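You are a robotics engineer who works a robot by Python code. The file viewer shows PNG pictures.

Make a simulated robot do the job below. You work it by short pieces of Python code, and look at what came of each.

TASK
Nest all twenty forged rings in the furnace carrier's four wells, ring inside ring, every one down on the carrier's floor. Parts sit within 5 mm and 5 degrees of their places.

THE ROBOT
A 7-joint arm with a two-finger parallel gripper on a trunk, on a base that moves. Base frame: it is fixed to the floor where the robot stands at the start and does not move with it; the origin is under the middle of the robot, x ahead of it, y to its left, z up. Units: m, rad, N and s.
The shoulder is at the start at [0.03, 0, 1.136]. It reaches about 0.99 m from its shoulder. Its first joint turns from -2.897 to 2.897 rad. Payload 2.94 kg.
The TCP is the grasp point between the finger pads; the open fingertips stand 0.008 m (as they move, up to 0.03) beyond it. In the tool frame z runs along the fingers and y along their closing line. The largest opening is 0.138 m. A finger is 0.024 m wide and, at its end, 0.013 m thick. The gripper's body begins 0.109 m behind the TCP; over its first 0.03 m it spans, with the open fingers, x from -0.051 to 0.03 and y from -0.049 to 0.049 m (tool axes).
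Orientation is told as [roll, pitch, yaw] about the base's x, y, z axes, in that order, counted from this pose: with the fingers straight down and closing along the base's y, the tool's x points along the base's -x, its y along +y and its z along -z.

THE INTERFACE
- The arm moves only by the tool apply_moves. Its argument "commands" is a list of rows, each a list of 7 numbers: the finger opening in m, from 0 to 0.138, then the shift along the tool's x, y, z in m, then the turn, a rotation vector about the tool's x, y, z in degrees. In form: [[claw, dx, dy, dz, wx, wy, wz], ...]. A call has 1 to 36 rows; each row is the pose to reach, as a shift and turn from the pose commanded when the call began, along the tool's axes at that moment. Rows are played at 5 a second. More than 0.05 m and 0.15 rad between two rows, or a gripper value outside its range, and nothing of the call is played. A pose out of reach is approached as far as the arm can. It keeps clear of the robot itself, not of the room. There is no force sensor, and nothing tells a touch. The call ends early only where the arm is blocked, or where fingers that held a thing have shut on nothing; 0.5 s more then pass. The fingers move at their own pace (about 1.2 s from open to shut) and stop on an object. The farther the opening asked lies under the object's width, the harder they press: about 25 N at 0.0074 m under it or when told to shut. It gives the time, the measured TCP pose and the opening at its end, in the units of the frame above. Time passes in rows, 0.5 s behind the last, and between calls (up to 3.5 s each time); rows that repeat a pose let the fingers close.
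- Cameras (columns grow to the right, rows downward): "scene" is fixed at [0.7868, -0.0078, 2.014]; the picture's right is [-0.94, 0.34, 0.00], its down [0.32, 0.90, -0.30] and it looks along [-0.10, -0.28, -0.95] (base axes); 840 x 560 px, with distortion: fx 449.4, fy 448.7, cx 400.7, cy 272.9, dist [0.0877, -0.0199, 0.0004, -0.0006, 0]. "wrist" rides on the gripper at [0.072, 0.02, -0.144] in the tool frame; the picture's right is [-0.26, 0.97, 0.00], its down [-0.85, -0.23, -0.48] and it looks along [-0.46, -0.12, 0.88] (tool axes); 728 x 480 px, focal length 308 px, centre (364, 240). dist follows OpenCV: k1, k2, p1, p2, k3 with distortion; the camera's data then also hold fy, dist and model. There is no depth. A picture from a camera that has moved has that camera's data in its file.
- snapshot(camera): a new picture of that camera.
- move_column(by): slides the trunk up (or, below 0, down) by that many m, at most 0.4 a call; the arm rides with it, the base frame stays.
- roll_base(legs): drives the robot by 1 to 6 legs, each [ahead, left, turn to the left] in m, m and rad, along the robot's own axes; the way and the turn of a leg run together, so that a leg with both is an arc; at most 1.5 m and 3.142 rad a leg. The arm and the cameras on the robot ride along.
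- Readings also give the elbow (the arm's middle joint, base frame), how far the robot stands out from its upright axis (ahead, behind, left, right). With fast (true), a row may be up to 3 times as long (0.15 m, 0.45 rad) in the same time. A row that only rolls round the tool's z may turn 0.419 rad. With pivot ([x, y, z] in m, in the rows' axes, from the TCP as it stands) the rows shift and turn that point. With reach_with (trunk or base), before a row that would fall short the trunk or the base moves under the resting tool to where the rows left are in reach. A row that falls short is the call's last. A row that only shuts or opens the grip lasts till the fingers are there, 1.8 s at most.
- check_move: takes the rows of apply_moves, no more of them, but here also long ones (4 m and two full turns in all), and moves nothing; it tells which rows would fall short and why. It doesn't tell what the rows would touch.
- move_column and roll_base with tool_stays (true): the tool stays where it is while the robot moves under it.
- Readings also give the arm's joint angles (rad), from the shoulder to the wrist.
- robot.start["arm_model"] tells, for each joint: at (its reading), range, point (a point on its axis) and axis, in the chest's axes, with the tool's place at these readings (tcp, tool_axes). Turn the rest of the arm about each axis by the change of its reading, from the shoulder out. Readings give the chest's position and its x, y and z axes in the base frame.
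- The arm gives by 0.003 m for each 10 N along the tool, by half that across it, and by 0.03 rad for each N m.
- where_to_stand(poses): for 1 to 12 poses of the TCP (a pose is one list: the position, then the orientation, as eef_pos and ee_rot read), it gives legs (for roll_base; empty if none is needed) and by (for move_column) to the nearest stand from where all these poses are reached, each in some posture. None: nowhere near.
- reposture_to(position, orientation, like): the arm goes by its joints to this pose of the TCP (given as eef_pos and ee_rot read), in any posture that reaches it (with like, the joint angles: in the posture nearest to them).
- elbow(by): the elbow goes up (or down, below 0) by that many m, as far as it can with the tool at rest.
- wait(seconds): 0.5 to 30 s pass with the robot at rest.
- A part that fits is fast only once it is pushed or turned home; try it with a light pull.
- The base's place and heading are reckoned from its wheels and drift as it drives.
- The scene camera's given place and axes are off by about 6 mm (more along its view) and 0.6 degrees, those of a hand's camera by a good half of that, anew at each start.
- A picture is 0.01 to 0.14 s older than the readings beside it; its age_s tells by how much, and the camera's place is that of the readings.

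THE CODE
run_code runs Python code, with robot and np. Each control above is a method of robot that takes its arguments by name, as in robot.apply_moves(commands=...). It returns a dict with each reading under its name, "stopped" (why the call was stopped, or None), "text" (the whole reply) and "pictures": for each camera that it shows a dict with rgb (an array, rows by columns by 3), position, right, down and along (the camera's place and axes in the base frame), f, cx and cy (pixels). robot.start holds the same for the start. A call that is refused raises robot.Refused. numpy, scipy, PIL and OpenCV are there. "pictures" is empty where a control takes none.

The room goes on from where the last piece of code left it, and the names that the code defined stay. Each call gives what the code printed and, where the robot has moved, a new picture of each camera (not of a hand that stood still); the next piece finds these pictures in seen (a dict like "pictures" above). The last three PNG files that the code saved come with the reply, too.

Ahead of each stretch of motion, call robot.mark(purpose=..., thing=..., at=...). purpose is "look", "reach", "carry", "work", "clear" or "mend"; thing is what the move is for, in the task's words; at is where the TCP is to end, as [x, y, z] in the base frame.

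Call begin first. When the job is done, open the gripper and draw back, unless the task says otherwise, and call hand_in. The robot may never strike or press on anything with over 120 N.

Request:
begin()

```text
The code runs in /workdir/runs/start0.
time_s: 0.0
eef_pos: [0.1415, -0.4281, 1.0904]
ee_rot: [0.0, -0.001, 0.0]
finger_gap: 0.1379
joint angles: [0.768, 0.264, -0.644, 1.796, 0.173, 1.14, -1.47]
elbow: [0.1016, -0.1005, 1.4748]
trunk travel left (down, up): [-0.357, 0.097]
robot x, y, heading: [-0.001, 0.0004, -0.0]
stands out: [0.283, 0.283, 0.283, 0.521]
chest position: [0.0006, 0.0008, 1.1364]
chest axes: [[1.0, 0.0, 0.0], [0.0, 1.0, 0.0], [0.0, 0.0, 1.0]]
at 0 s; pictures: scene, wrist
```

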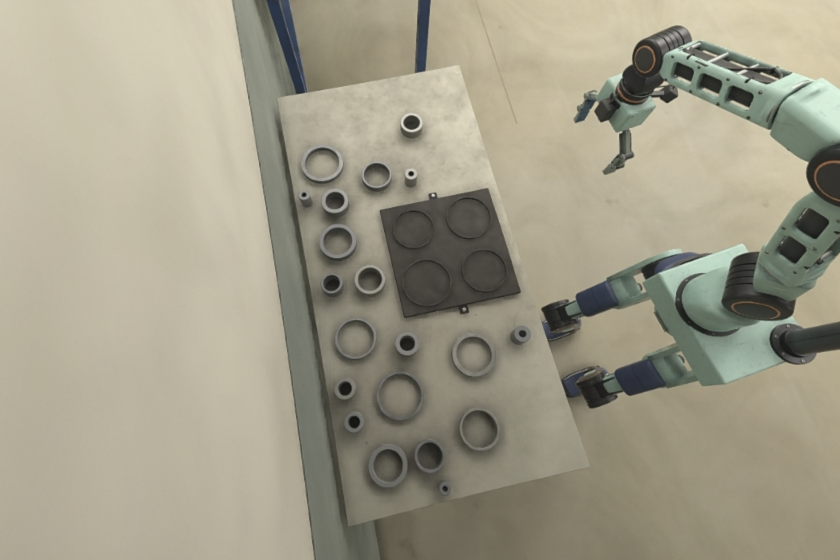

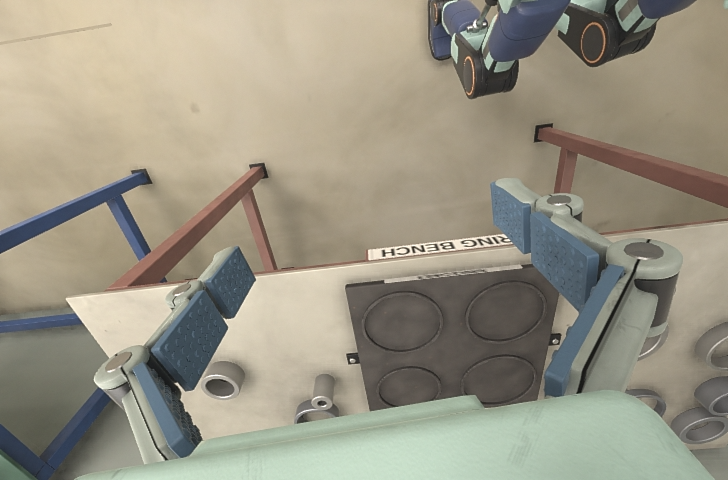

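```python
import cv2, os
from PIL import Image
s=robot.start
for k,v in s.items():
    if k!='pictures': print(k, v)
for c,p in s['pictures'].items():
    print(c,{k:(v if k!='rgb' else v.shape) for k,v in p.items()})
im=s['pictures']['scene']['rgb']
Image.fromarray(im).save('scene0.png')
Image.fromarray(s['pictures']['wrist']['rgb']).save('wrist0.png')
def crop(im,x0,y0,x1,y1,k,name):
    c=cv2.resize(np.ascontiguousarray(im[y0:y1,x0:x1]),None,fx=k,fy=k,interpolation=cv2.INTER_CUBIC)
    Image.fromarray(c).save(name)
crop(im,280,90,540,320,5,'a.png')
crop(im,310,290,570,520,5,'b.png')
print(os.getcwd(),os.listdir('.'))
```

```text
stopped None
text time_s: 0.0
eef_pos: [0.1415, -0.4281, 1.0904]
ee_rot: [0.0, -0.001, 0.0]
finger_gap: 0.1379
joint angles: [0.768, 0.264, -0.644, 1.796, 0.173, 1.14, -1.47]
elbow: [0.1016, -0.1005, 1.4748]
trunk travel left (down, up): [-0.357, 0.097]
robot x, y, heading: [-0.001, 0.0004, -0.0]
stands out: [0.283, 0.283, 0.283, 0.521]
chest position: [0.0006, 0.0008, 1.1364]
chest axes: [[1.0, 0.0, 0.0], [0.0, 1.0, 0.0], [0.0, 0.0, 1.0]]
time_s 0.0
eef_pos [0.1415, -0.4281, 1.0904]
ee_rot [0.0, -0.001, 0.0]
finger_gap 0.1379
joint angles [0.768, 0.264, -0.644, 1.796, 0.173, 1.14, -1.47]
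elbow [0.1016, -0.1005, 1.4748]
trunk travel left (down, up) [-0.357, 0.097]
robot x, y, heading [-0.001, 0.0004, -0.0]
stands out [0.283, 0.283, 0.283, 0.521]
chest position [0.0006, 0.0008, 1.1364]
chest axes [[1.0, 0.0, 0.0], [0.0, 1.0, 0.0], [0.0, 0.0, 1.0]]
arm_model {'at': [0.76777, 0.26337, -0.64472, 1.79525, 0.17314, 1.13953, -1.46869], 'range': [[-2.86234, 2.86234], [-1.46608, 2.05949], [-2.56563, 2.56563], [0.03491, 2.56563], [-2.86234, 2.86234], [-2.00713, 2.00713], [-3.00197, 3.00197]], 'point': [[0.03, 0.0, -0.14], [0.03, 0.0, 0.0], [0.0502, -0.0195, 0.1043], [0.1021, -0.0982, 0.3405], [0.1198, -0.2129, 0.3243], [0.1418, -0.428, 0.2248], [0.1418, -0.428, 0.1548]], 'axis': [[0.0, 0.0, -1.0], [0.6946, 0.7194, 0.0], [0.1873, -0.1809, 0.9655], [0.9726, 0.1719, -0.1565], [0.0925, -0.9038, -0.4178], [0.9948, 0.1018, 0.0001], [0.0001, -0.0001, -1.0]], 'slides': [False, False, False, False, False, False, False], 'tcp': [0.1418, -0.428, -0.0472], 'tool_axes': [[-1.0, 0.0001, -0.0001], [0.0001, 1.0, -0.0001], [0.0001, -0.0001, -1.0]]}
scene {'position': array([ 0.7868, -0.0078,  2.014 ]), 'right': array([-0.9415,  0.3371,  0.    ]), 'down': array([ 0.3217,  0.8986, -0.2983]), 'along': array([-0.1006, -0.2809, -0.9545]), 'f': 449.4, 'cx': 400.7, 'cy': 272.9, 'fy': 448.7, 'dist': array([ 0.0877, -0.0199,  0.0004, -0.0006,  0.    ]), 'model': 'radial', 'age_s': 0.092, 'rgb': (560, 840, 3)}
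wrist {'position': array([ 0.0699, -0.4076,  1.2345]), 'right': array([0.2618, 0.9652, 0.0017]), 'down': array([ 0.8484, -0.2309,  0.4763]), 'along': array([ 0.4601, -0.1232, -0.8792]), 'f': 308.2, 'cx': 364.0, 'cy': 240.0, 'age_s': 0.092, 'rgb': (480, 728, 3)}
/workdir/runs/start0 ['now.json', '.link', '.new', 'a.png', '.mark', 'wrist0.png', '.shown', 'scene0.png', 'printed.txt', 'pics', 'b.png']
at 0 s; pictures: wrist0.png, a.png, b.png
```

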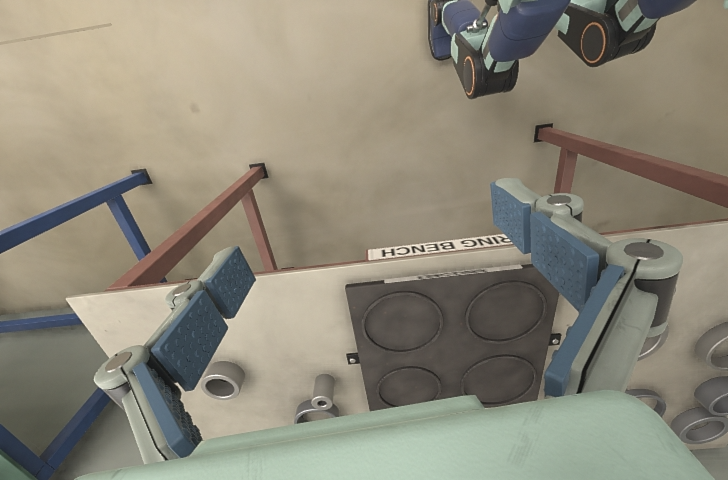

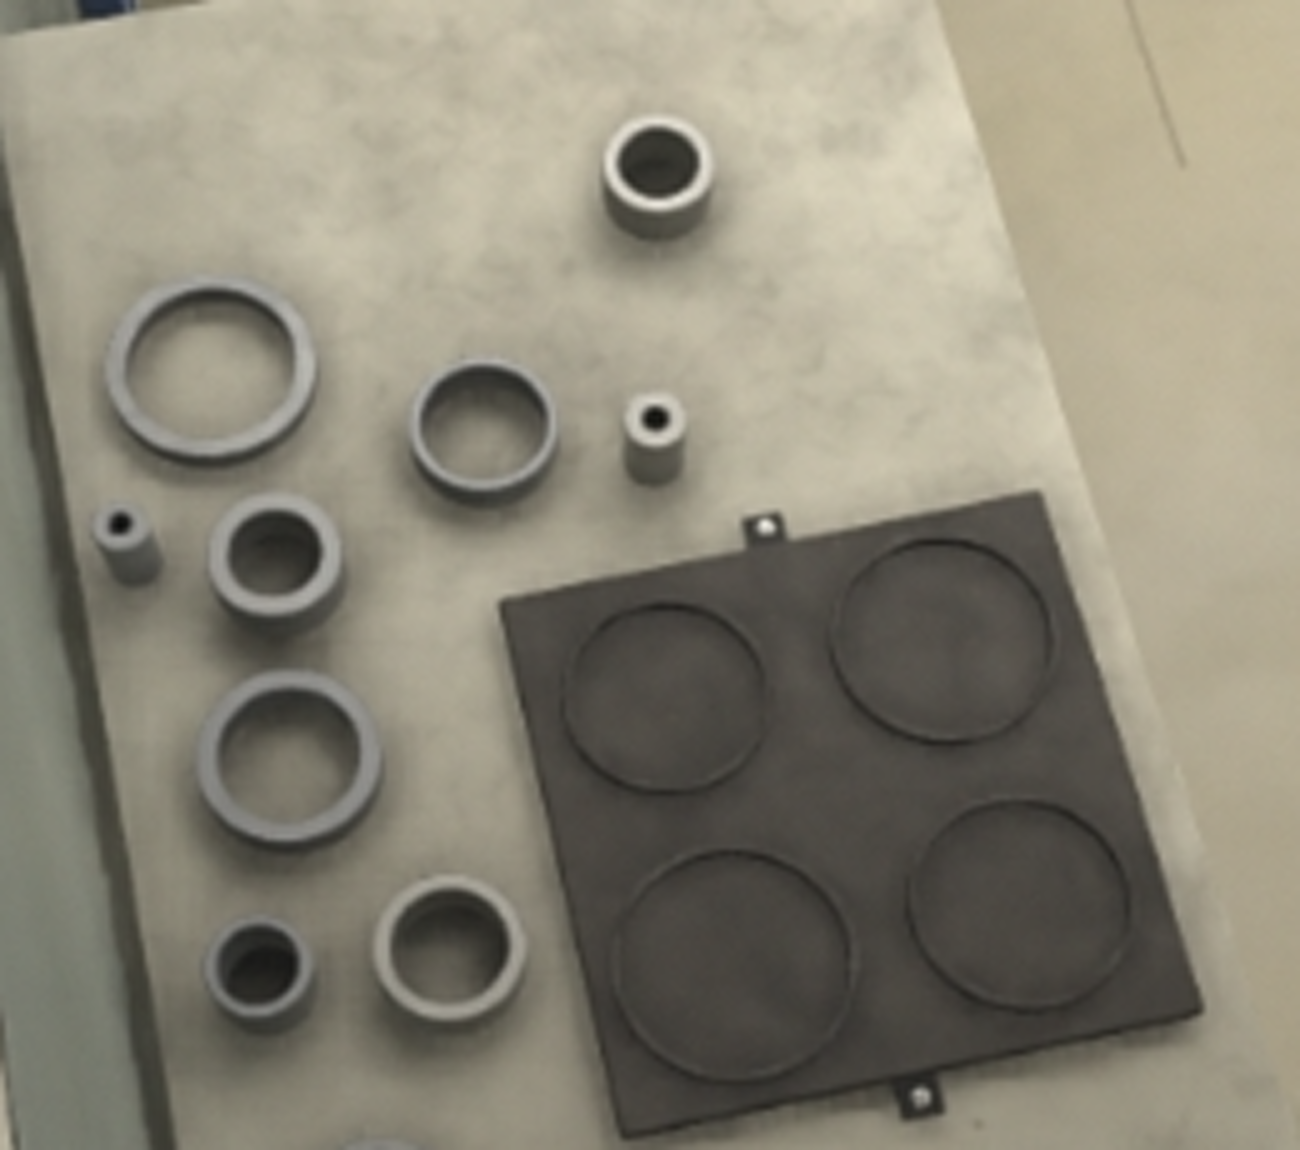

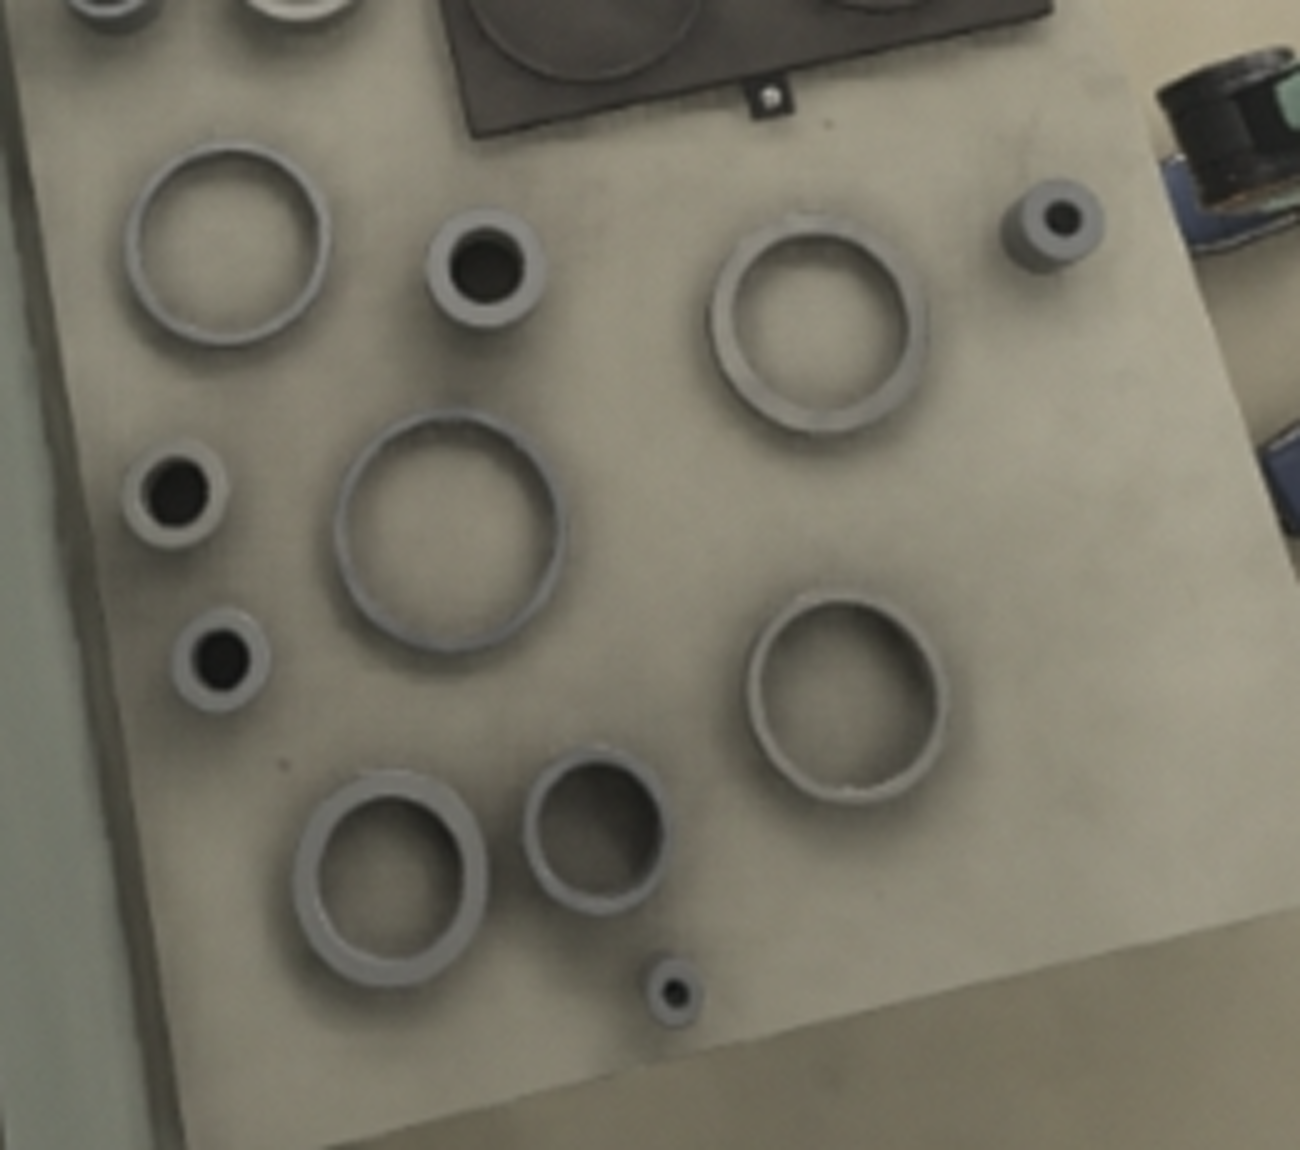

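```python
w=s['pictures']['wrist']['rgb']
crop(w,330,220,590,420,5,'a.png')
crop(w,180,330,380,440,6,'b.png')
r1=robot.snapshot(camera='scene'); r2=robot.snapshot(camera='scene')
print(r1.keys())
a=r1['pictures']['scene']['rgb'].astype(float); b=r2['pictures']['scene']['rgb'].astype(float)
print(np.std(a-b), np.std(a-im))
print(r1['text'])
```

```text
dict_keys(['stopped', 'text', 'taken', 'pictures'])
1.082163192460165 1.0831825827534487
taken
at 0 s; pictures: a.png, b.png
```

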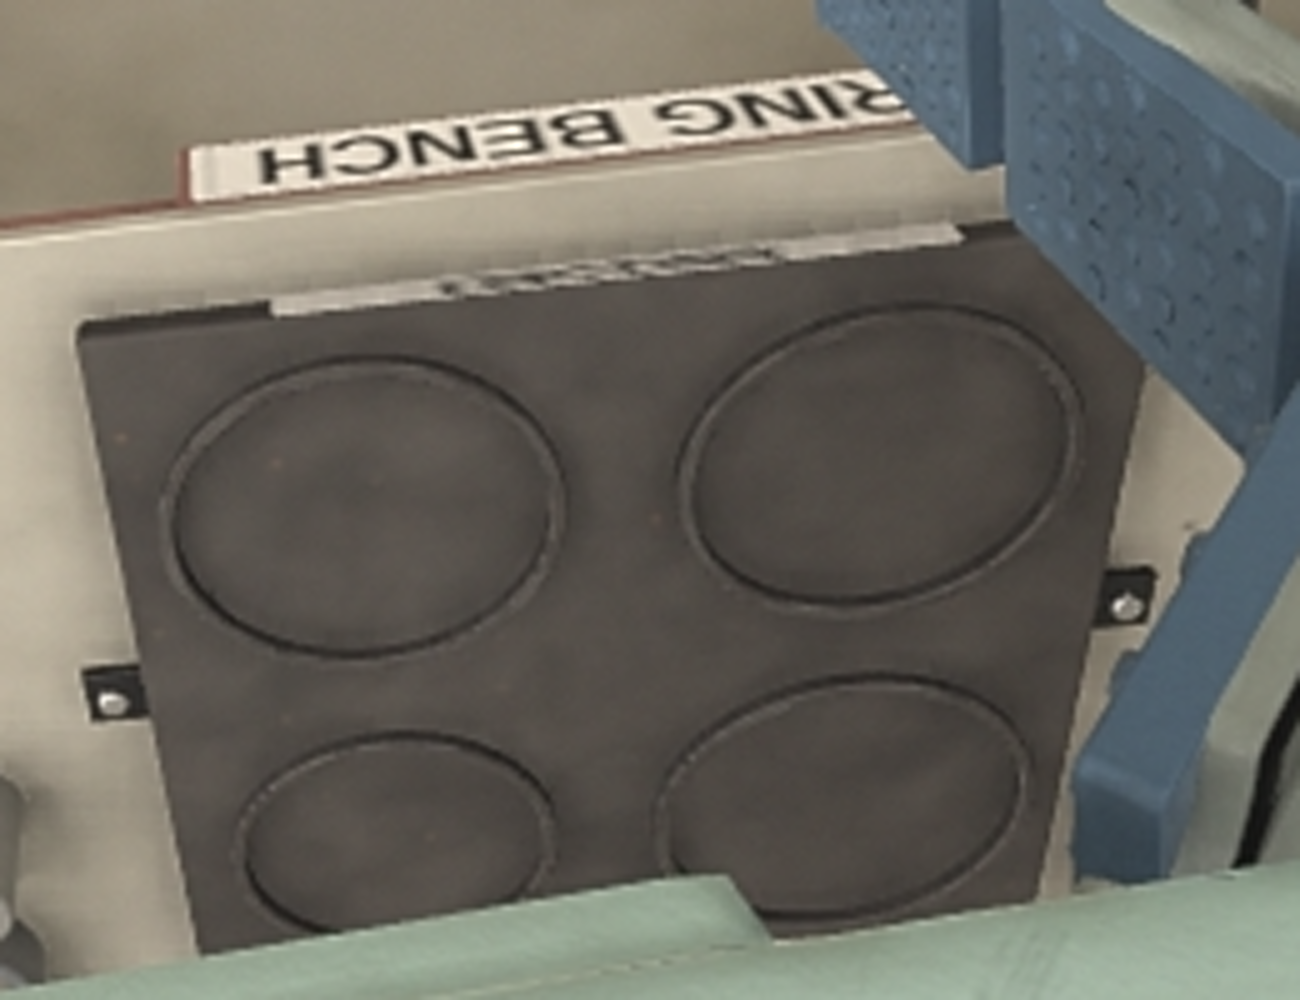

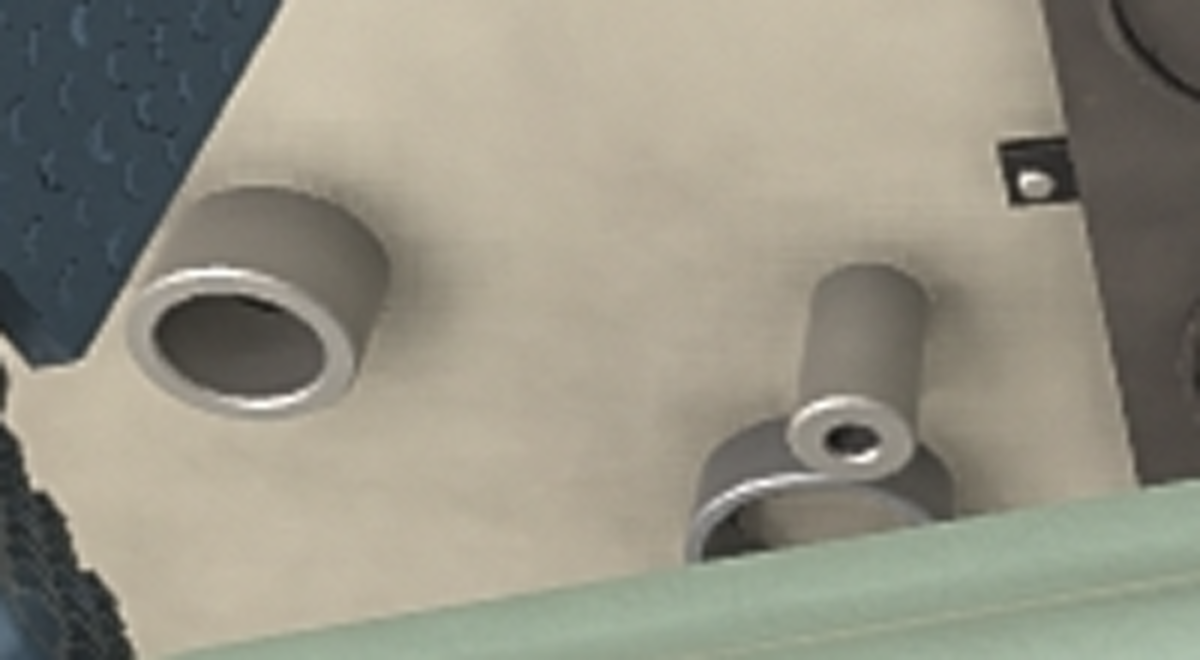

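```python
from scipy.spatial.transform import Rotation as Rot
from scipy.optimize import least_squares
from scipy import ndimage as ndi
def mkcam(p):
    R=np.array([p['right'],p['down'],p['along']],float).T
    U,_,Vt=np.linalg.svd(R); R=U@Vt
    return dict(p=np.array(p['position'],float),R=R,fx=p['f'],fy=p.get('fy',p['f']),cx=p['cx'],cy=p['cy'],dist=np.array(p.get('dist',np.zeros(5)),float))
def proj(c,P):
    P=np.atleast_2d(P); q=(P-c['p'])@c['R']
    x=q[:,0]/q[:,2]; y=q[:,1]/q[:,2]; k1,k2,p1,p2,k3=c['dist']
    r2=x*x+y*y; g=1+k1*r2+k2*r2*r2+k3*r2**3
    xd=x*g+2*p1*x*y+p2*(r2+2*x*x); yd=y*g+p1*(r2+2*y*y)+2*p2*x*y
    return np.c_[c['fx']*xd+c['cx'],c['fy']*yd+c['cy']]
def ray(c,uv):
    uv=np.atleast_2d(np.array(uv,float))
    K=np.array([[c['fx'],0,c['cx']],[0,c['fy'],c['cy']],[0,0,1]])
    n=cv2.undistortPoints(uv.reshape(-1,1,2),K,c['dist']).reshape(-1,2)
    d=np.c_[n,np.ones(len(n))]@c['R'].T
    return d/np.linalg.norm(d,axis=1)[:,None]
def onz(c,uv,z):
    d=ray(c,uv); t=(z-c['p'][2])/d[:,2]
    return c['p']+d*t[:,None]
def tri(cs,uvs):
    A=np.zeros((3,3));b=np.zeros(3)
    for c,uv in zip(cs,uvs):
        d=ray(c,uv)[0];M=np.eye(3)-np.outer(d,d);A+=M;b+=M@c['p']
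    P=np.linalg.solve(A,b)
    return P,[np.round(proj(c,P)[0]-uv,1) for c,uv in zip(cs,uvs)]
CS0=mkcam(s['pictures']['scene']); CW0=mkcam(s['pictures']['wrist'])
f=lambda x,y,x0,y0,k:(x0+(x+.5)/k-.5,y0+(y+.5)/k-.5)
pairs={'boltR':(f(765,526,280,90,5),f(112,702,330,220,5)),
'boltL':(f(921,1097,280,90,5),f(1127,606,330,220,5)),
'corner':(f(1041,491,280,90,5),f(78,338,330,220,5)),
'ringA':(f(657,163,280,90,5),f(241,343,180,330,6)),
'ringB':(f(655,418,280,90,5),f(851,438,180,330,6)),
'tablecorner':((458,65.5),(66,298)),
'well1':(f(943,640,280,90,5),f(362,512,330,220,5)),
}
np.set_printoptions(precision=4,suppress=True,linewidth=160)
for k,(a,b) in pairs.items(): print(k,tri([CS0,CW0],[a,b]))
acc=np.zeros(im.shape)
for i in range(8): acc+=robot.snapshot(camera='scene')['pictures']['scene']['rgb']
SC0=acc/8
np.save('SC0.npy',SC0)
```

```text
boltR (array([ 0.4993, -0.543 ,  0.8513]), [array([-0.4, -1. ]), array([ 1.4, -0.9])])
boltL (array([ 0.5419, -0.1986,  0.8557]), [array([0.1, 0.1]), array([-0.2,  0.1])])
corner (array([ 0.3428, -0.5092,  0.8501]), [array([-0.3, -0.6]), array([ 1.1, -0.7])])
ringA (array([ 0.4786, -0.7791,  0.872 ]), [array([-0.1, -2.2]), array([ 3.6, -1.8])])
ringB (array([ 0.5431, -0.6093,  0.8915]), [array([-0.4, -1.5]), array([ 2.1, -1.4])])
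tablecorner (array([ 0.2557, -0.9486,  0.8355]), [array([ 0.7, -3.1]), array([ 7.5, -1.3])])
well1 (array([ 0.4319, -0.4396,  0.8547]), [array([-0.2, -0.4]), array([ 0.6, -0.4])])
at 0 s; pictures: none, as the robot has not moved
```

```python
init=[(657,163,110,82,0),(211,367,212,172,0),(483,425,150,126,0),(655,418,60,28,0),(121,523,56,25,0),(275,553,134,94,0),(289,757,186,144,0),(259,966,108,80,0),(450,946,153,120,0),
(227,244,206,178,1),(486,267,118,76,1),(820,323,218,174,1),(1062,218,82,36,1),(177,493,104,62,1),(451,529,236,208,1),(221,660,98,56,1),(848,696,202,172,1),(391,878,196,146,1),(600,830,152,124,1),(676,993,58,26,1)]
ZT=0.838
rings={}
for i,(x,y,od,idd,q) in enumerate(init,1):
    x0,y0=[(280,90),(310,290)][q]
    u,v=f(x,y,x0,y0,5)
    h=np.interp(od,[55,230],[0.065,0.022])
    P=onz(CS0,[(u,v),(u-od/10,v),(u+od/10,v)],ZT+h)
    D=np.linalg.norm(P[1]-P[2])
    rings[i]=np.array([P[0,0],P[0,1],D/2,D/2*idd/od,h])
def gray(a): return np.asarray(a,float)@np.array([.3,.5,.2])
def circ(x,y,z,r,n=72):
    t=np.linspace(0,2*np.pi,n,endpoint=False); return np.c_[x+r*np.cos(t),y+r*np.sin(t),np.full(n,z)]
def four(t,n): 
    return [np.ones_like(t)]+[g(k*t) for k in range(1,n+1) for g in (np.cos,np.sin)]
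class RFit:
    def __init__(S,G,c,p,zt,ss=3,mar=4,mask=None):
        S.c=c;S.zt=zt;S.ss=ss
        uv=np.r_[proj(c,circ(p[0],p[1],zt,p[2])),proj(c,circ(p[0],p[1],zt+p[4],p[2]))]
        x0,y0=np.floor(uv.min(0)-mar-4).astype(int);x1,y1=np.ceil(uv.max(0)+mar+5).astype(int)
        x0=max(x0,0);y0=max(y0,0);x1=min(x1,G.shape[1]);y1=min(y1,G.shape[0])
        S.I=G[y0:y1,x0:x1];H,W=S.I.shape
        m=np.zeros((H,W),np.uint8);cv2.fillConvexPoly(m,cv2.convexHull(np.round(uv-[x0,y0]).astype(np.int32)),1)
        S.m=ndi.distance_transform_edt(m==0)<=mar
        if mask is not None: S.m&=mask[y0:y1,x0:x1]
        U,V=np.meshgrid(x0+(np.arange(W*ss)+.5)/ss-.5,y0+(np.arange(H*ss)+.5)/ss-.5)
        d=ray(c,np.c_[U.ravel(),V.ravel()]);S.d=(d[:,:2]/d[:,2:]).reshape(H*ss,W*ss,2)
        S.px=np.linalg.norm(c['p']-[p[0],p[1],zt])/c['fx']/ss
    def render(S,p,sig):
        x,y,ro,ri,h=p;c=S.c
        T=c['p'][:2]-[x,y]+S.d*(S.zt+h-c['p'][2]);B=c['p'][:2]-[x,y]+S.d*(S.zt-c['p'][2])
        rt=np.linalg.norm(T,axis=2);rb=np.linalg.norm(B,axis=2);E=B-T;ee=(E*E).sum(2)+1e-12;te=(T*E).sum(2)
        tm=np.clip(-te/ee,0,1);rm=np.linalg.norm(T+E*tm[...,None],axis=2)
        st=lambda a:np.clip(a/S.px/1.3+.5,0,1)
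        hole=st(ri-rt);inO=st(ro-rt);top=inO-hole;sil=st(ro-rm);ow=np.clip(sil-inO,0,1);out=1-sil
        fl=np.minimum(hole,st(ri-rb));iw=hole-fl
        ang=lambda A:np.arctan2(A[...,1],A[...,0])
        to=np.clip((-te-np.sqrt(np.clip(te**2-ee*(rt**2-ro**2),0,None)))/ee,0,1);ti=np.clip((-te+np.sqrt(np.clip(te**2-ee*(rt**2-ri**2),0,None)))/ee,0,1)
        bs=[top*b for b in four(ang(T),2)]+[ow*b for b in four(ang(T+E*to[...,None]),1)]+[ow*(to-.5)*.3]+[iw*b for b in four(ang(T+E*ti[...,None]),1)]+[iw*(ti-.5)*.3]
        fb=four(ang(B),2)
        bs+=[out*b for b in four(ang(B),4)]+[out*b*np.exp(-np.clip(rb-ro,0,1)/.015) for b in fb]+[fl*b for b in fb[:1]]+[fl*b*np.clip(rb/ri,0,1)**2 for b in fb]+[fl*np.clip(rb/ri,0,1)**4]
        H,W=S.I.shape
        A=np.array([cv2.resize(cv2.GaussianBlur(b,(0,0),sig*S.ss),(W,H),interpolation=cv2.INTER_AREA)[S.m] for b in bs]).T
        co=np.linalg.solve(A.T@A+1e-3*np.eye(A.shape[1]),A.T@S.I[S.m])
        return A@co-S.I[S.m]
G0=gray(SC0)
import time;t0=time.time()
fit0={}
for i,p in rings.items():
    F=RFit(G0,CS0,p,ZT)
    r=least_squares(lambda q:F.render(q[:5]/1000,q[5]),np.r_[p*1000,.6],diff_step=None,x_scale=1,loss='soft_l1',f_scale=4,max_nfev=30)
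    fit0[i]=r.x[:5]/1000
    print(i,'xy %.1f %.1f OD %.1f ID %.1f h %.1f sig %.2f rms %.2f'%(r.x[0],r.x[1],2*r.x[2],2*r.x[3],r.x[4],r.x[5],np.std(r.fun)))
print(time.time()-t0)
```

```text
1 xy 478.8 -775.6 OD 64.7 ID 48.4 h 29.0 sig 0.48 rms 3.71
2 xy 766.8 -739.6 OD 120.5 ID 97.3 h 23.5 sig 0.57 rms 4.05
3 xy 632.9 -642.7 OD 84.2 ID 72.9 h 38.0 sig 0.54 rms 3.49
4 xy 542.4 -607.5 OD 34.5 ID 15.8 h 47.3 sig 0.47 rms 2.94
5 xy 843.7 -645.4 OD 31.1 ID 13.2 h 47.1 sig 0.51 rms 3.75
6 xy 768.7 -609.2 OD 75.4 ID 53.4 h 29.7 sig 0.49 rms 3.98
7 xy 797.7 -494.4 OD 100.7 ID 79.6 h 21.5 sig 0.42 rms 3.93
8 xy 848.2 -379.5 OD 55.7 ID 43.8 h 37.2 sig 0.45 rms 2.73
9 xy 750.8 -349.2 OD 78.7 ID 62.7 h 58.0 sig 0.52 rms 3.60
10 xy 832.3 -215.4 OD 101.5 ID 90.1 h 62.5 sig 0.50 rms 3.12
11 xy 714.5 -163.4 OD 60.0 ID 38.5 h 38.0 sig 0.42 rms 2.03
12 xy 561.5 -84.3 OD 110.9 ID 88.6 h 8.7 sig 0.53 rms 3.34
13 xy 434.7 -87.8 OD 40.9 ID 18.2 h 47.8 sig 0.41 rms 2.03
14 xy 896.0 -112.2 OD 51.8 ID 33.2 h 28.6 sig 0.48 rms 2.39
15 xy 775.6 -45.5 OD 99.3 ID 88.4 h 185.1 sig 0.73 rms 3.05
16 xy 899.1 -31.0 OD 46.0 ID 28.6 h 24.8 sig 0.48 rms 1.93
17 xy 621.2 84.0 OD 95.4 ID 83.1 h 30.5 sig 0.60 rms 3.01
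18 xy 854.5 88.3 OD 93.1 ID 70.3 h 1.3 sig 0.56 rms 2.83
19 xy 760.5 78.1 OD 56.1 ID 46.5 h 260.4 sig 0.69 rms 2.92
20 xy 745.1 175.3 OD 25.2 ID 12.2 h 28.0 sig 0.44 rms 1.91
50.7726776599884
at 0 s; pictures: none, as the robot has not moved
```

```python
AM=s['arm_model'];Q0=np.array(AM['at']);PT=np.array(AM['point']);AX=np.array(AM['axis']);AX/=np.linalg.norm(AX,axis=1)[:,None];RG=np.array(AM['range'])
print(np.linalg.norm(PT[3]-PT[1]),np.linalg.norm(PT[5]-PT[3]),np.linalg.norm(PT[5]-AM['tcp']))
cor=onz(CS0,[(458,65.5),(589.5,466),(348,525),(278.5,98)],ZT);print(cor)
e=cor[1]-cor[0];print(np.degrees(np.arctan2(e[0],e[1])),np.linalg.norm(e))
ey=e/np.linalg.norm(e);ex=np.array([ey[1],-ey[0],0])
for i,p in rings.items():
    d=np.r_[p[:2],ZT]-cor[0]; print(i,p[:2],'bench coords %.3f %.3f'%(d@ex,d@ey),'OD %.1f ID %.1f'%(p[2]*2000,p[3]*2000))
print('robot',(-cor[0])@ex,(-cor[0])@ey)
wl=onz(CS0,[f(x,y,280,90,5) for x,y in [(943,640),(665,697),(1020,903),(735,965)]],.856);print(wl)
for ids in [[2,5,1],[14,16,18,20],[2,5,1,16,18,20],[15]]:
    r=robot.where_to_stand(poses=[[*rings[i][:2],0.86,0,0,0] for i in ids]+[[*x[:2],.9,0,0,0] for x in wl]);print(ids,r['text'])
```

```text
0.36163780222758796 0.3517536353756703 0.272
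[[ 0.2631 -0.9364  0.838 ]
 [ 0.4044  0.2463  0.838 ]
 [ 0.9793  0.1738  0.838 ]
 [ 0.8254 -1.0084  0.838 ]]
6.813632703021193 1.1911731277360618
1 [ 0.4855 -0.7603] bench coords 0.200 0.201 OD 63.8 ID 47.5
2 [ 0.7675 -0.7352] bench coords 0.477 0.260 OD 121.3 ID 98.4
3 [ 0.6342 -0.6394] bench coords 0.333 0.339 OD 84.7 ID 71.2
4 [ 0.5459 -0.5991] bench coords 0.241 0.368 OD 33.3 ID 15.5
5 [ 0.8422 -0.6353] bench coords 0.539 0.368 OD 30.2 ID 13.5
6 [ 0.7686 -0.6005] bench coords 0.462 0.393 OD 73.8 ID 51.7
7 [ 0.7977 -0.4879] bench coords 0.478 0.509 OD 100.8 ID 78.0
8 [ 0.8468 -0.3738] bench coords 0.513 0.628 OD 55.8 ID 41.4
9 [ 0.7498 -0.3541] bench coords 0.414 0.636 OD 80.5 ID 63.1
10 [ 0.8348 -0.2198] bench coords 0.483 0.779 OD 104.9 ID 90.7
11 [ 0.7157 -0.1611] bench coords 0.357 0.824 OD 59.0 ID 38.0
12 [ 0.5647 -0.0814] bench coords 0.198 0.885 OD 109.8 ID 87.6
13 [ 0.4384 -0.0873] bench coords 0.073 0.864 OD 40.3 ID 17.7
14 [ 0.8928 -0.1093] bench coords 0.527 0.896 OD 49.9 ID 29.8
15 [ 0.774 -0.05 ] bench coords 0.402 0.941 OD 116.3 ID 102.5
16 [ 0.8956 -0.0302] bench coords 0.521 0.975 OD 45.9 ID 26.2
17 [0.6211 0.0851] bench coords 0.234 1.057 OD 96.0 ID 81.7
18 [0.8522 0.0864] bench coords 0.464 1.086 OD 91.1 ID 67.8
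19 [0.7538 0.0992] bench coords 0.364 1.087 OD 70.4 ID 57.5
20 [0.7463 0.1694] bench coords 0.349 1.155 OD 25.7 ID 11.5
robot -0.372306626128366 0.8986104013703468
[[ 0.4321 -0.4378  0.856 ]
 [ 0.5904 -0.4581  0.856 ]
 [ 0.4516 -0.2804  0.856 ]
 [ 0.6086 -0.2995  0.856 ]]
[2, 5, 1] legs: [[0.375, -0.45, 0.0], [0.0, 0.0, 0.262]]
by: -0.3
[14, 16, 18, 20] legs: [[0.375, -0.15, 0.0]]
by: -0.3
[2, 5, 1, 16, 18, 20] legs: [[0.375, -0.3, 0.0]]
by: -0.3
[15] legs: [[0.15, -0.075, 0.0]]
by: 0.0
at 0 s; pictures: scene, wrist
```

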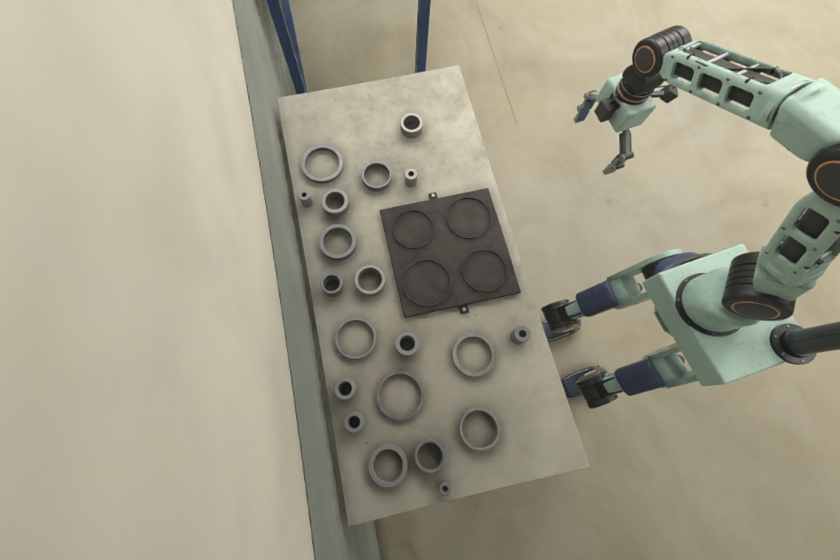

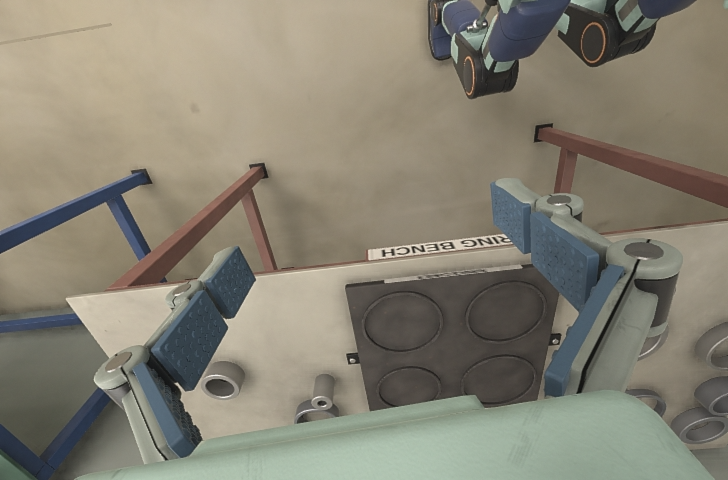

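```python
crop(SC0.astype(np.uint8),520,180,840,430,4,'a.png')
crop(w,400,0,728,260,4,'b.png')
crop(SC0.astype(np.uint8),550,10,750,190,6,'c.png')
```

```text
at 0 s; pictures: a.png, b.png, c.png
```

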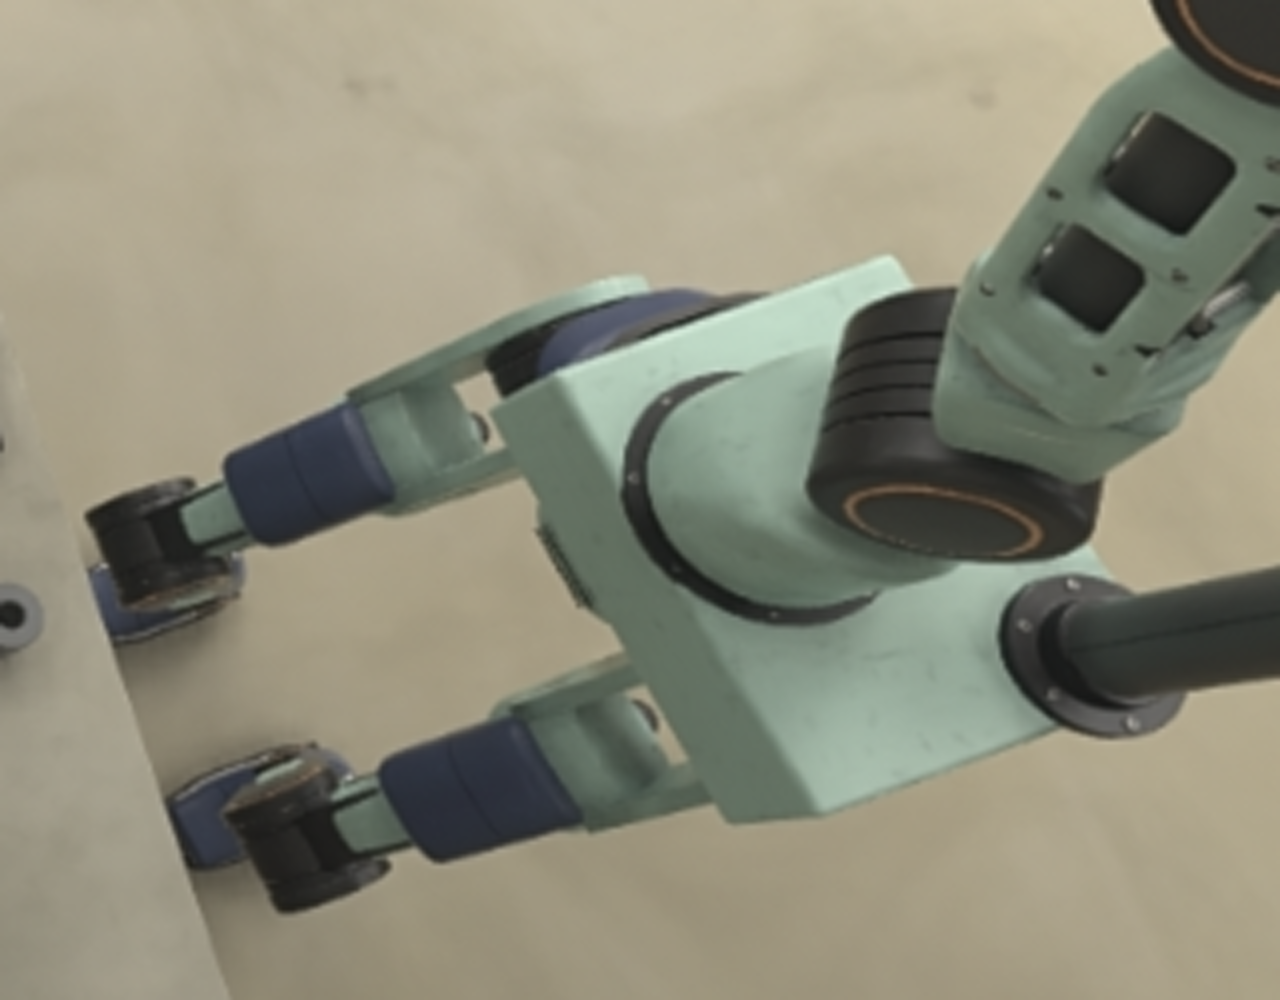

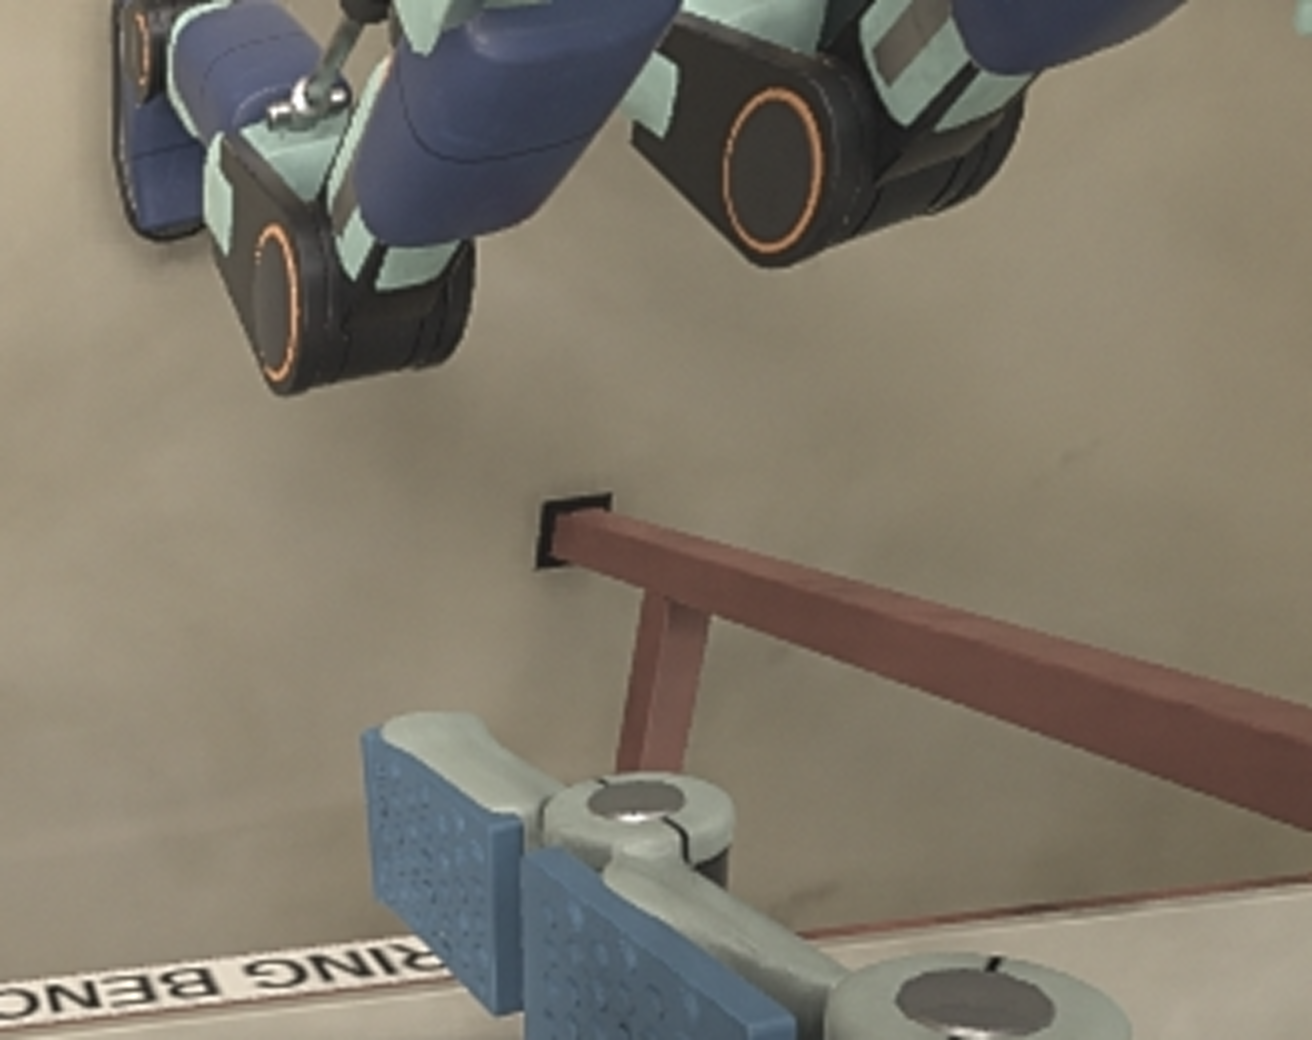

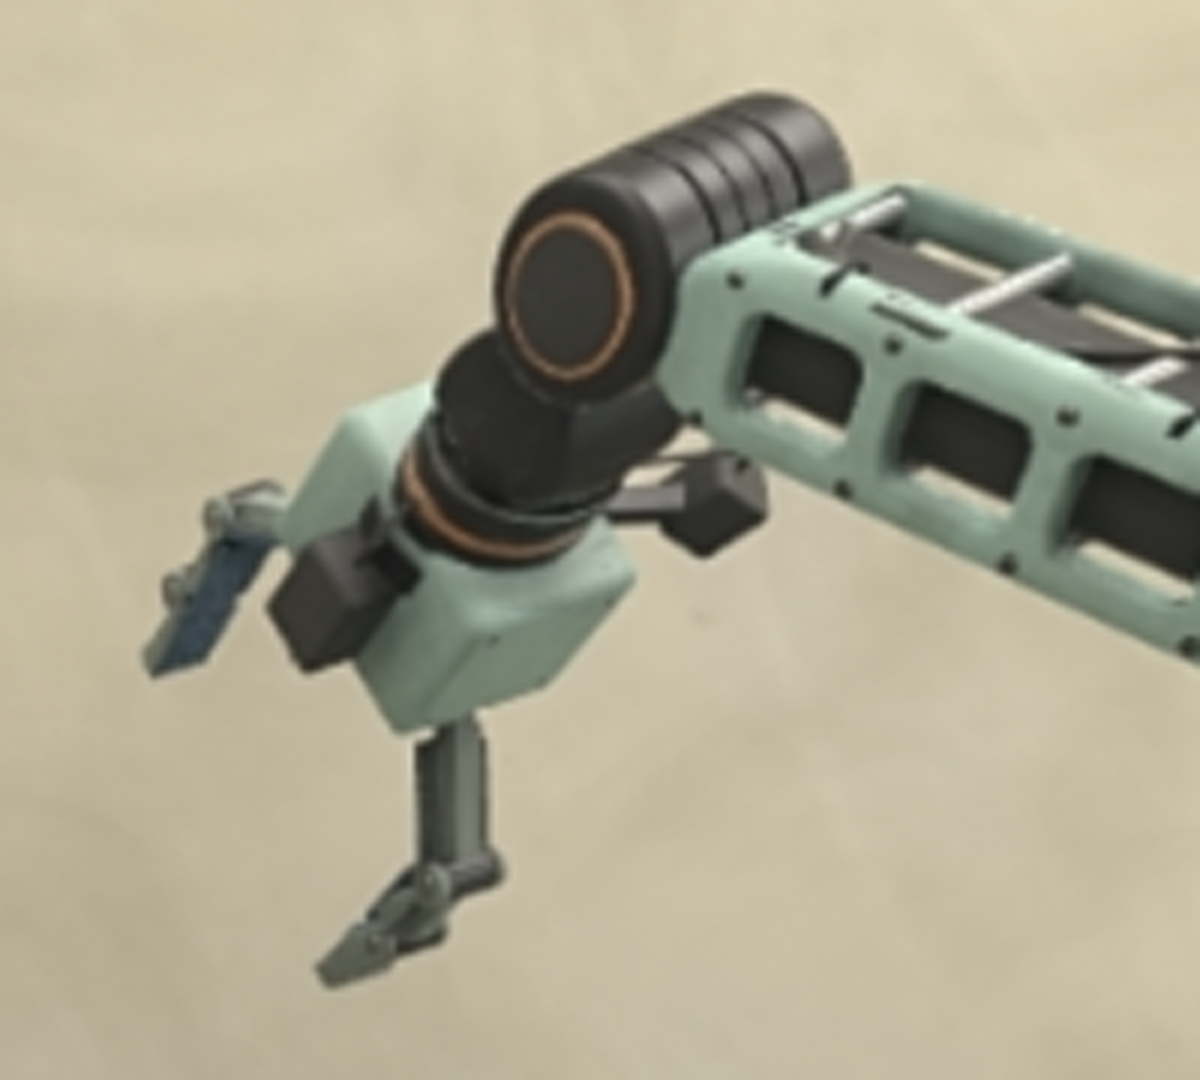

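```python
g=lambda x,y:f(x,y,520,180,4); h_=lambda x,y:f(x,y,400,0,4)
print('knee R centre',tri([CS0,CW0],[g(160,545),h_(365,290)]))
print('knee L centre',tri([CS0,CW0],[g(305,830),h_(885,150)]))
print('thigh cover end R',tri([CS0,CW0],[g(240,505),h_(470,232)]))
print('pelvis top',onz(CS0,[g(560,372),g(820,810),g(890,258)],.996))
for z in [.9,.88,.86,.84,.82]: print(z,onz(CS0,[g(492,410),g(728,822),g(545,540)],z).ravel())
for z in [.8,.75,.7,.65,.6,.55]: print(z,onz(CS0,[g(488,355),g(352,392),g(375,450),g(240,505)],z).ravel())
# sign lower edge: intersect with bench front plane
for uv in [(368,249.5),(368,260),(500,234)]:
    d=ray(CW0,uv)[0];t=((cor[0]-CW0['p'])@ex)/(d@ex);print('sign',CW0['p']+t*d)
print('legs',onz(CW0,[(259,171),(544,132)],0))
```

```text
knee R centre (array([ 0.1452, -0.1306,  0.4404]), [array([0.7, 0.3]), array([-0.9,  1. ])])
knee L centre (array([0.1499, 0.1255, 0.4673]), [array([1.4, 0.4]), array([-1.9,  2.1])])
thigh cover end R (array([ 0.1226, -0.1285,  0.5708]), [array([1.1, 0.4]), array([-1.5,  1.8])])
pelvis top [[ 0.1145 -0.1059  0.996 ]
 [ 0.1131  0.154   0.996 ]
 [-0.0922 -0.1059  0.996 ]]
0.9 [ 0.1023 -0.1068  0.9     0.1015  0.1589  0.9     0.1136 -0.0222  0.9   ]
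0.88 [ 0.09   -0.1085  0.88    0.0892  0.1619  0.88    0.1015 -0.0225  0.88  ]
0.86 [ 0.0778 -0.1103  0.86    0.0769  0.1649  0.86    0.0894 -0.0227  0.86  ]
0.84 [ 0.0655 -0.1121  0.84    0.0646  0.1679  0.84    0.0774 -0.023   0.84  ]
0.82 [ 0.0532 -0.1139  0.82    0.0523  0.1709  0.82    0.0653 -0.0232  0.82  ]
0.8 [ 0.0241 -0.1519  0.8     0.1227 -0.1586  0.8     0.1277 -0.1162  0.8     0.2304 -0.1113  0.8   ]
0.75 [-0.0074 -0.1579  0.75    0.0954 -0.1648  0.75    0.1006 -0.1206  0.75    0.2075 -0.1156  0.75  ]
0.7 [-0.0388 -0.1638  0.7     0.068  -0.171   0.7     0.0734 -0.1251  0.7     0.1846 -0.1199  0.7   ]
0.65 [-0.0702 -0.1697  0.65    0.0407 -0.1772  0.65    0.0463 -0.1296  0.65    0.1617 -0.1241  0.65  ]
0.6 [-0.1016 -0.1757  0.6     0.0133 -0.1834  0.6     0.0191 -0.134   0.6     0.1388 -0.1284  0.6   ]
0.55 [-0.133  -0.1816  0.55   -0.014  -0.1896  0.55   -0.008  -0.1385  0.55    0.1158 -0.1326  0.55  ]
sign [ 0.3191 -0.4676  0.7945]
sign [ 0.319  -0.468   0.8269]
sign [ 0.3443 -0.2569  0.7988]
legs [[ 0.2964 -0.9086  0.    ]
 [ 0.4428  0.2082  0.    ]]
at 0 s; pictures: none, as the robot has not moved
```

```python
TA=np.array(AM['tool_axes']).T
def fk(q):
    R=np.eye(3);t=np.zeros(3);pts=[]
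    for j in range(7):
        pts.append(R@PT[j]+t)
        Rj=Rot.from_rotvec(AX[j]*(q[j]-Q0[j])).as_matrix()
        t=t+R@(PT[j]-Rj@PT[j]);R=R@Rj
    return R@np.array(AM['tcp'])+t,R@TA,np.array(pts)
for q4 in [.035,.2,.4,.5,.6,.7,.8,1,2.2,2.3,2.4,2.5,2.565]:
    q=Q0.copy();q[3]=q4;p=fk(q)[2];print(q4,round(np.linalg.norm(p[5]-p[1]),4))
RD=np.diag([-1.,1,-1])
def Rof(rpy): return Rot.from_euler('xyz',rpy).as_matrix()@RD
P0=np.array(s['eef_pos']);R0=Rof([0,0,0])
def rowto(g,P,R,Pc,Rc): return [float(g),*map(float,Rc.T@(np.array(P)-Pc)),*map(float,np.degrees(Rot.from_matrix(Rc.T@R).as_rotvec()))]
for d in [.66,.68,.69,.70,.71]:
    r=robot.check_move(commands=[rowto(.1,[.4,-.2,1.0],R0,P0,R0),rowto(.1,[.03+d,0,.96],R0,P0,R0),rowto(.1,[.03+d,0,.86],R0,P0,R0)]);print(d,r['text'])
for d in [.26,.233,.21]:
    r=robot.check_move(commands=[rowto(.1,[.4,-.2,1.0],R0,P0,R0),rowto(.1,[.03+d,-.07,.98],R0,P0,R0),rowto(.13,[.03+d,-.07,.88],R0,P0,R0)]);print(d,r['text'])
print(onz(CW0,[(66,298),(200,279),(330,265),(700,224.5)],ZT))
```

```text
0.035 0.7112
0.2 0.7134
0.4 0.7095
0.5 0.7049
0.6 0.6986
0.7 0.6905
0.8 0.6807
1 0.656
2.2 0.3831
2.3 0.3525
2.4 0.3211
2.5 0.2889
2.565 0.2676
0.66 every row is in reach
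0.68 every row is in reach
0.69 every row is in reach
0.7 every row is in reach
0.71 every row is in reach
0.26 every row is in reach
0.233 would fall short: row 3 (row 3: joint 4 at its end (1 is at the shoulder); short by 0.094 m and 0.0 rad; the last pose is in reach with the trunk moved by -0.1 m; with reach_with the robot looks for a place from which the rows are in reach)
0.21 would fall short: row 2, 3 (row 2: joint 4 at its end (1 is at the shoulder); short by 0.02 m and 0.0 rad; the last pose is in reach with the trunk moved by -0.15 m; with reach_with the robot looks for a place from which the rows are in reach)
[[ 0.2536 -0.9587  0.838 ]
 [ 0.277  -0.7297  0.838 ]
 [ 0.3057 -0.5248  0.838 ]
 [ 0.3791  0.0062  0.838 ]]
at 0 s; pictures: scene, wrist
```

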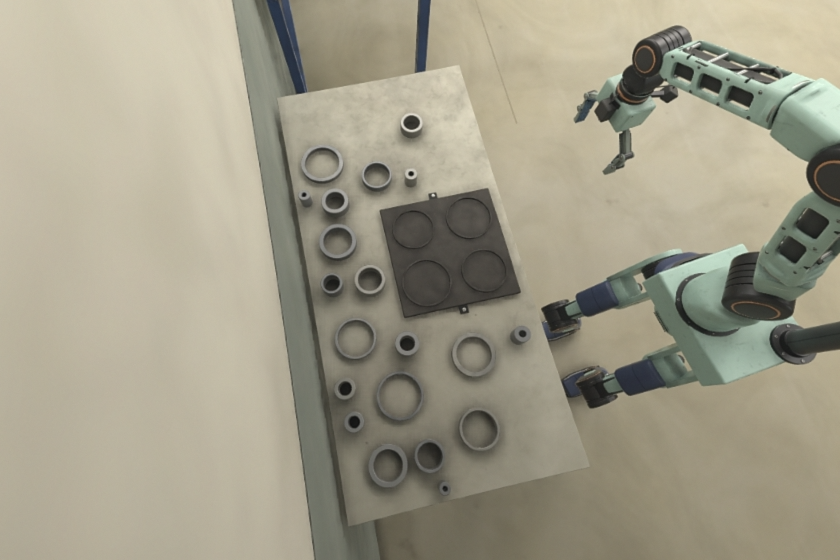

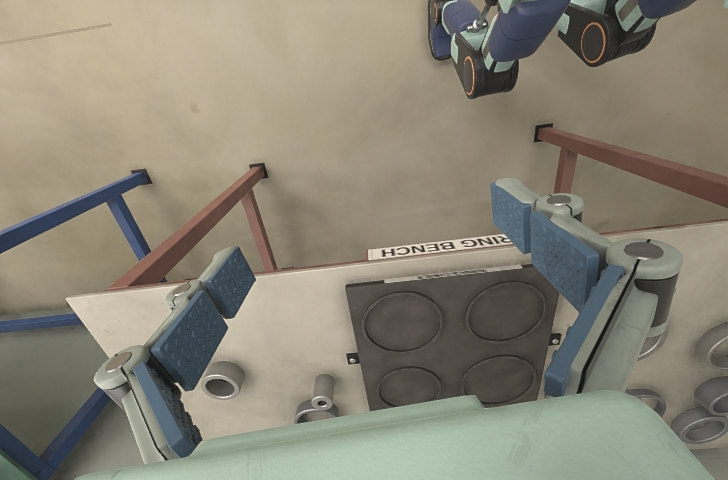

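```python
GW0=gray(w)
def notgrip(rgb,d=3):
    a=cv2.GaussianBlur(np.asarray(rgb,np.float32),(0,0),1.0)
    R_,G_,B_=a[...,0],a[...,1],a[...,2]
    m=((B_-R_)>0.18*(G_+20))|((G_-R_)>0.03*(G_+20))
    m=ndi.binary_opening(m,iterations=1)
    return ~ndi.binary_dilation(m,iterations=d)
M0=notgrip(w)
for i,p in {1:[.478,-.785,.0325,.024,.036],4:[.543,-.612,.0175,.008,.053]}.items():
    p=np.array(p)
    for it in range(2):
        F=RFit(GW0,CW0,p,ZT,mask=M0)
        r=least_squares(lambda q:F.render(q[:5]/1000,q[5]),np.r_[p*1000,.5],loss='soft_l1',f_scale=4,max_nfev=30);p=r.x[:5]/1000
    print(i,'xy %.1f %.1f OD %.1f ID %.1f h %.1f sig %.2f rms %.2f'%(r.x[0],r.x[1],2*r.x[2],2*r.x[3],r.x[4],r.x[5],np.std(r.fun)))
```

```text
1 xy 487.0 -792.8 OD 69.8 ID 50.1 h 30.2 sig 0.15 rms 11.11
4 xy 555.1 -618.4 OD 37.9 ID 15.2 h 46.9 sig 0.22 rms 15.03
at 0 s; pictures: none, as the robot has not moved
```

```python
VIEWS=[];ST={'r':s}
def keep(r,tag,held=None):
    ST['r']=r
    p=r['pictures'].get('wrist') if r.get('pictures') else None
    p=robot.snapshot(camera='wrist')['pictures']['wrist']
    v=dict(tag=tag,rgb=p['rgb'].copy(),cam=mkcam(p),P=np.array(r['eef_pos']),R=Rof(r['ee_rot']),gap=r['finger_gap'],held=held,base=np.array(r['robot x, y, heading']),q=np.array(r['joint angles']),chest=np.array(r['chest position']))
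    VIEWS.append(v);return v
def legto(xy,th):
    x,y,h=ST['r']['robot x, y, heading'];d=np.array(xy[:2])-[x,y];c,s_=np.cos(h),np.sin(h)
    d=np.array([c*d[0]+s_*d[1],-s_*d[0]+c*d[1]]);t=th-h
    if abs(t)>1e-4: d=np.linalg.solve(np.array([[np.sin(t),-(1-np.cos(t))],[1-np.cos(t),np.sin(t)]])/t,d)
    return [float(d[0]),float(d[1]),float(t)]
keep(s,'start')
HD=np.radians(-7)
robot.mark(purpose='reach',thing='forged ring, 115 mm',at=[0.774,-0.05,0.87])
r=robot.roll_base(legs=[legto(cor[0]-0.28*ex+0.755*ey,HD)]);print(r['text']);keep(r,'walk1');
```

```text
time_s: 2.0
eef_pos: [0.1642, -0.5857, 1.0889]
ee_rot: [0.001, 0.0, -0.124]
finger_gap: 0.1379
joint angles: [0.768, 0.264, -0.644, 1.794, 0.173, 1.14, -1.47]
elbow: [0.167, -0.2536, 1.478]
trunk travel left (down, up): [-0.357, 0.097]
robot x, y, heading: [0.0741, -0.1456, -0.124]
stands out: [0.283, 0.283, 0.283, 0.521]
chest position: [0.0761, -0.1443, 1.1363]
chest axes: [[0.9925, -0.122, 0.0001], [0.122, 0.9925, -0.0002], [-0.0001, 0.0002, 1.0]]
at 2 s; pictures: scene, wrist
```

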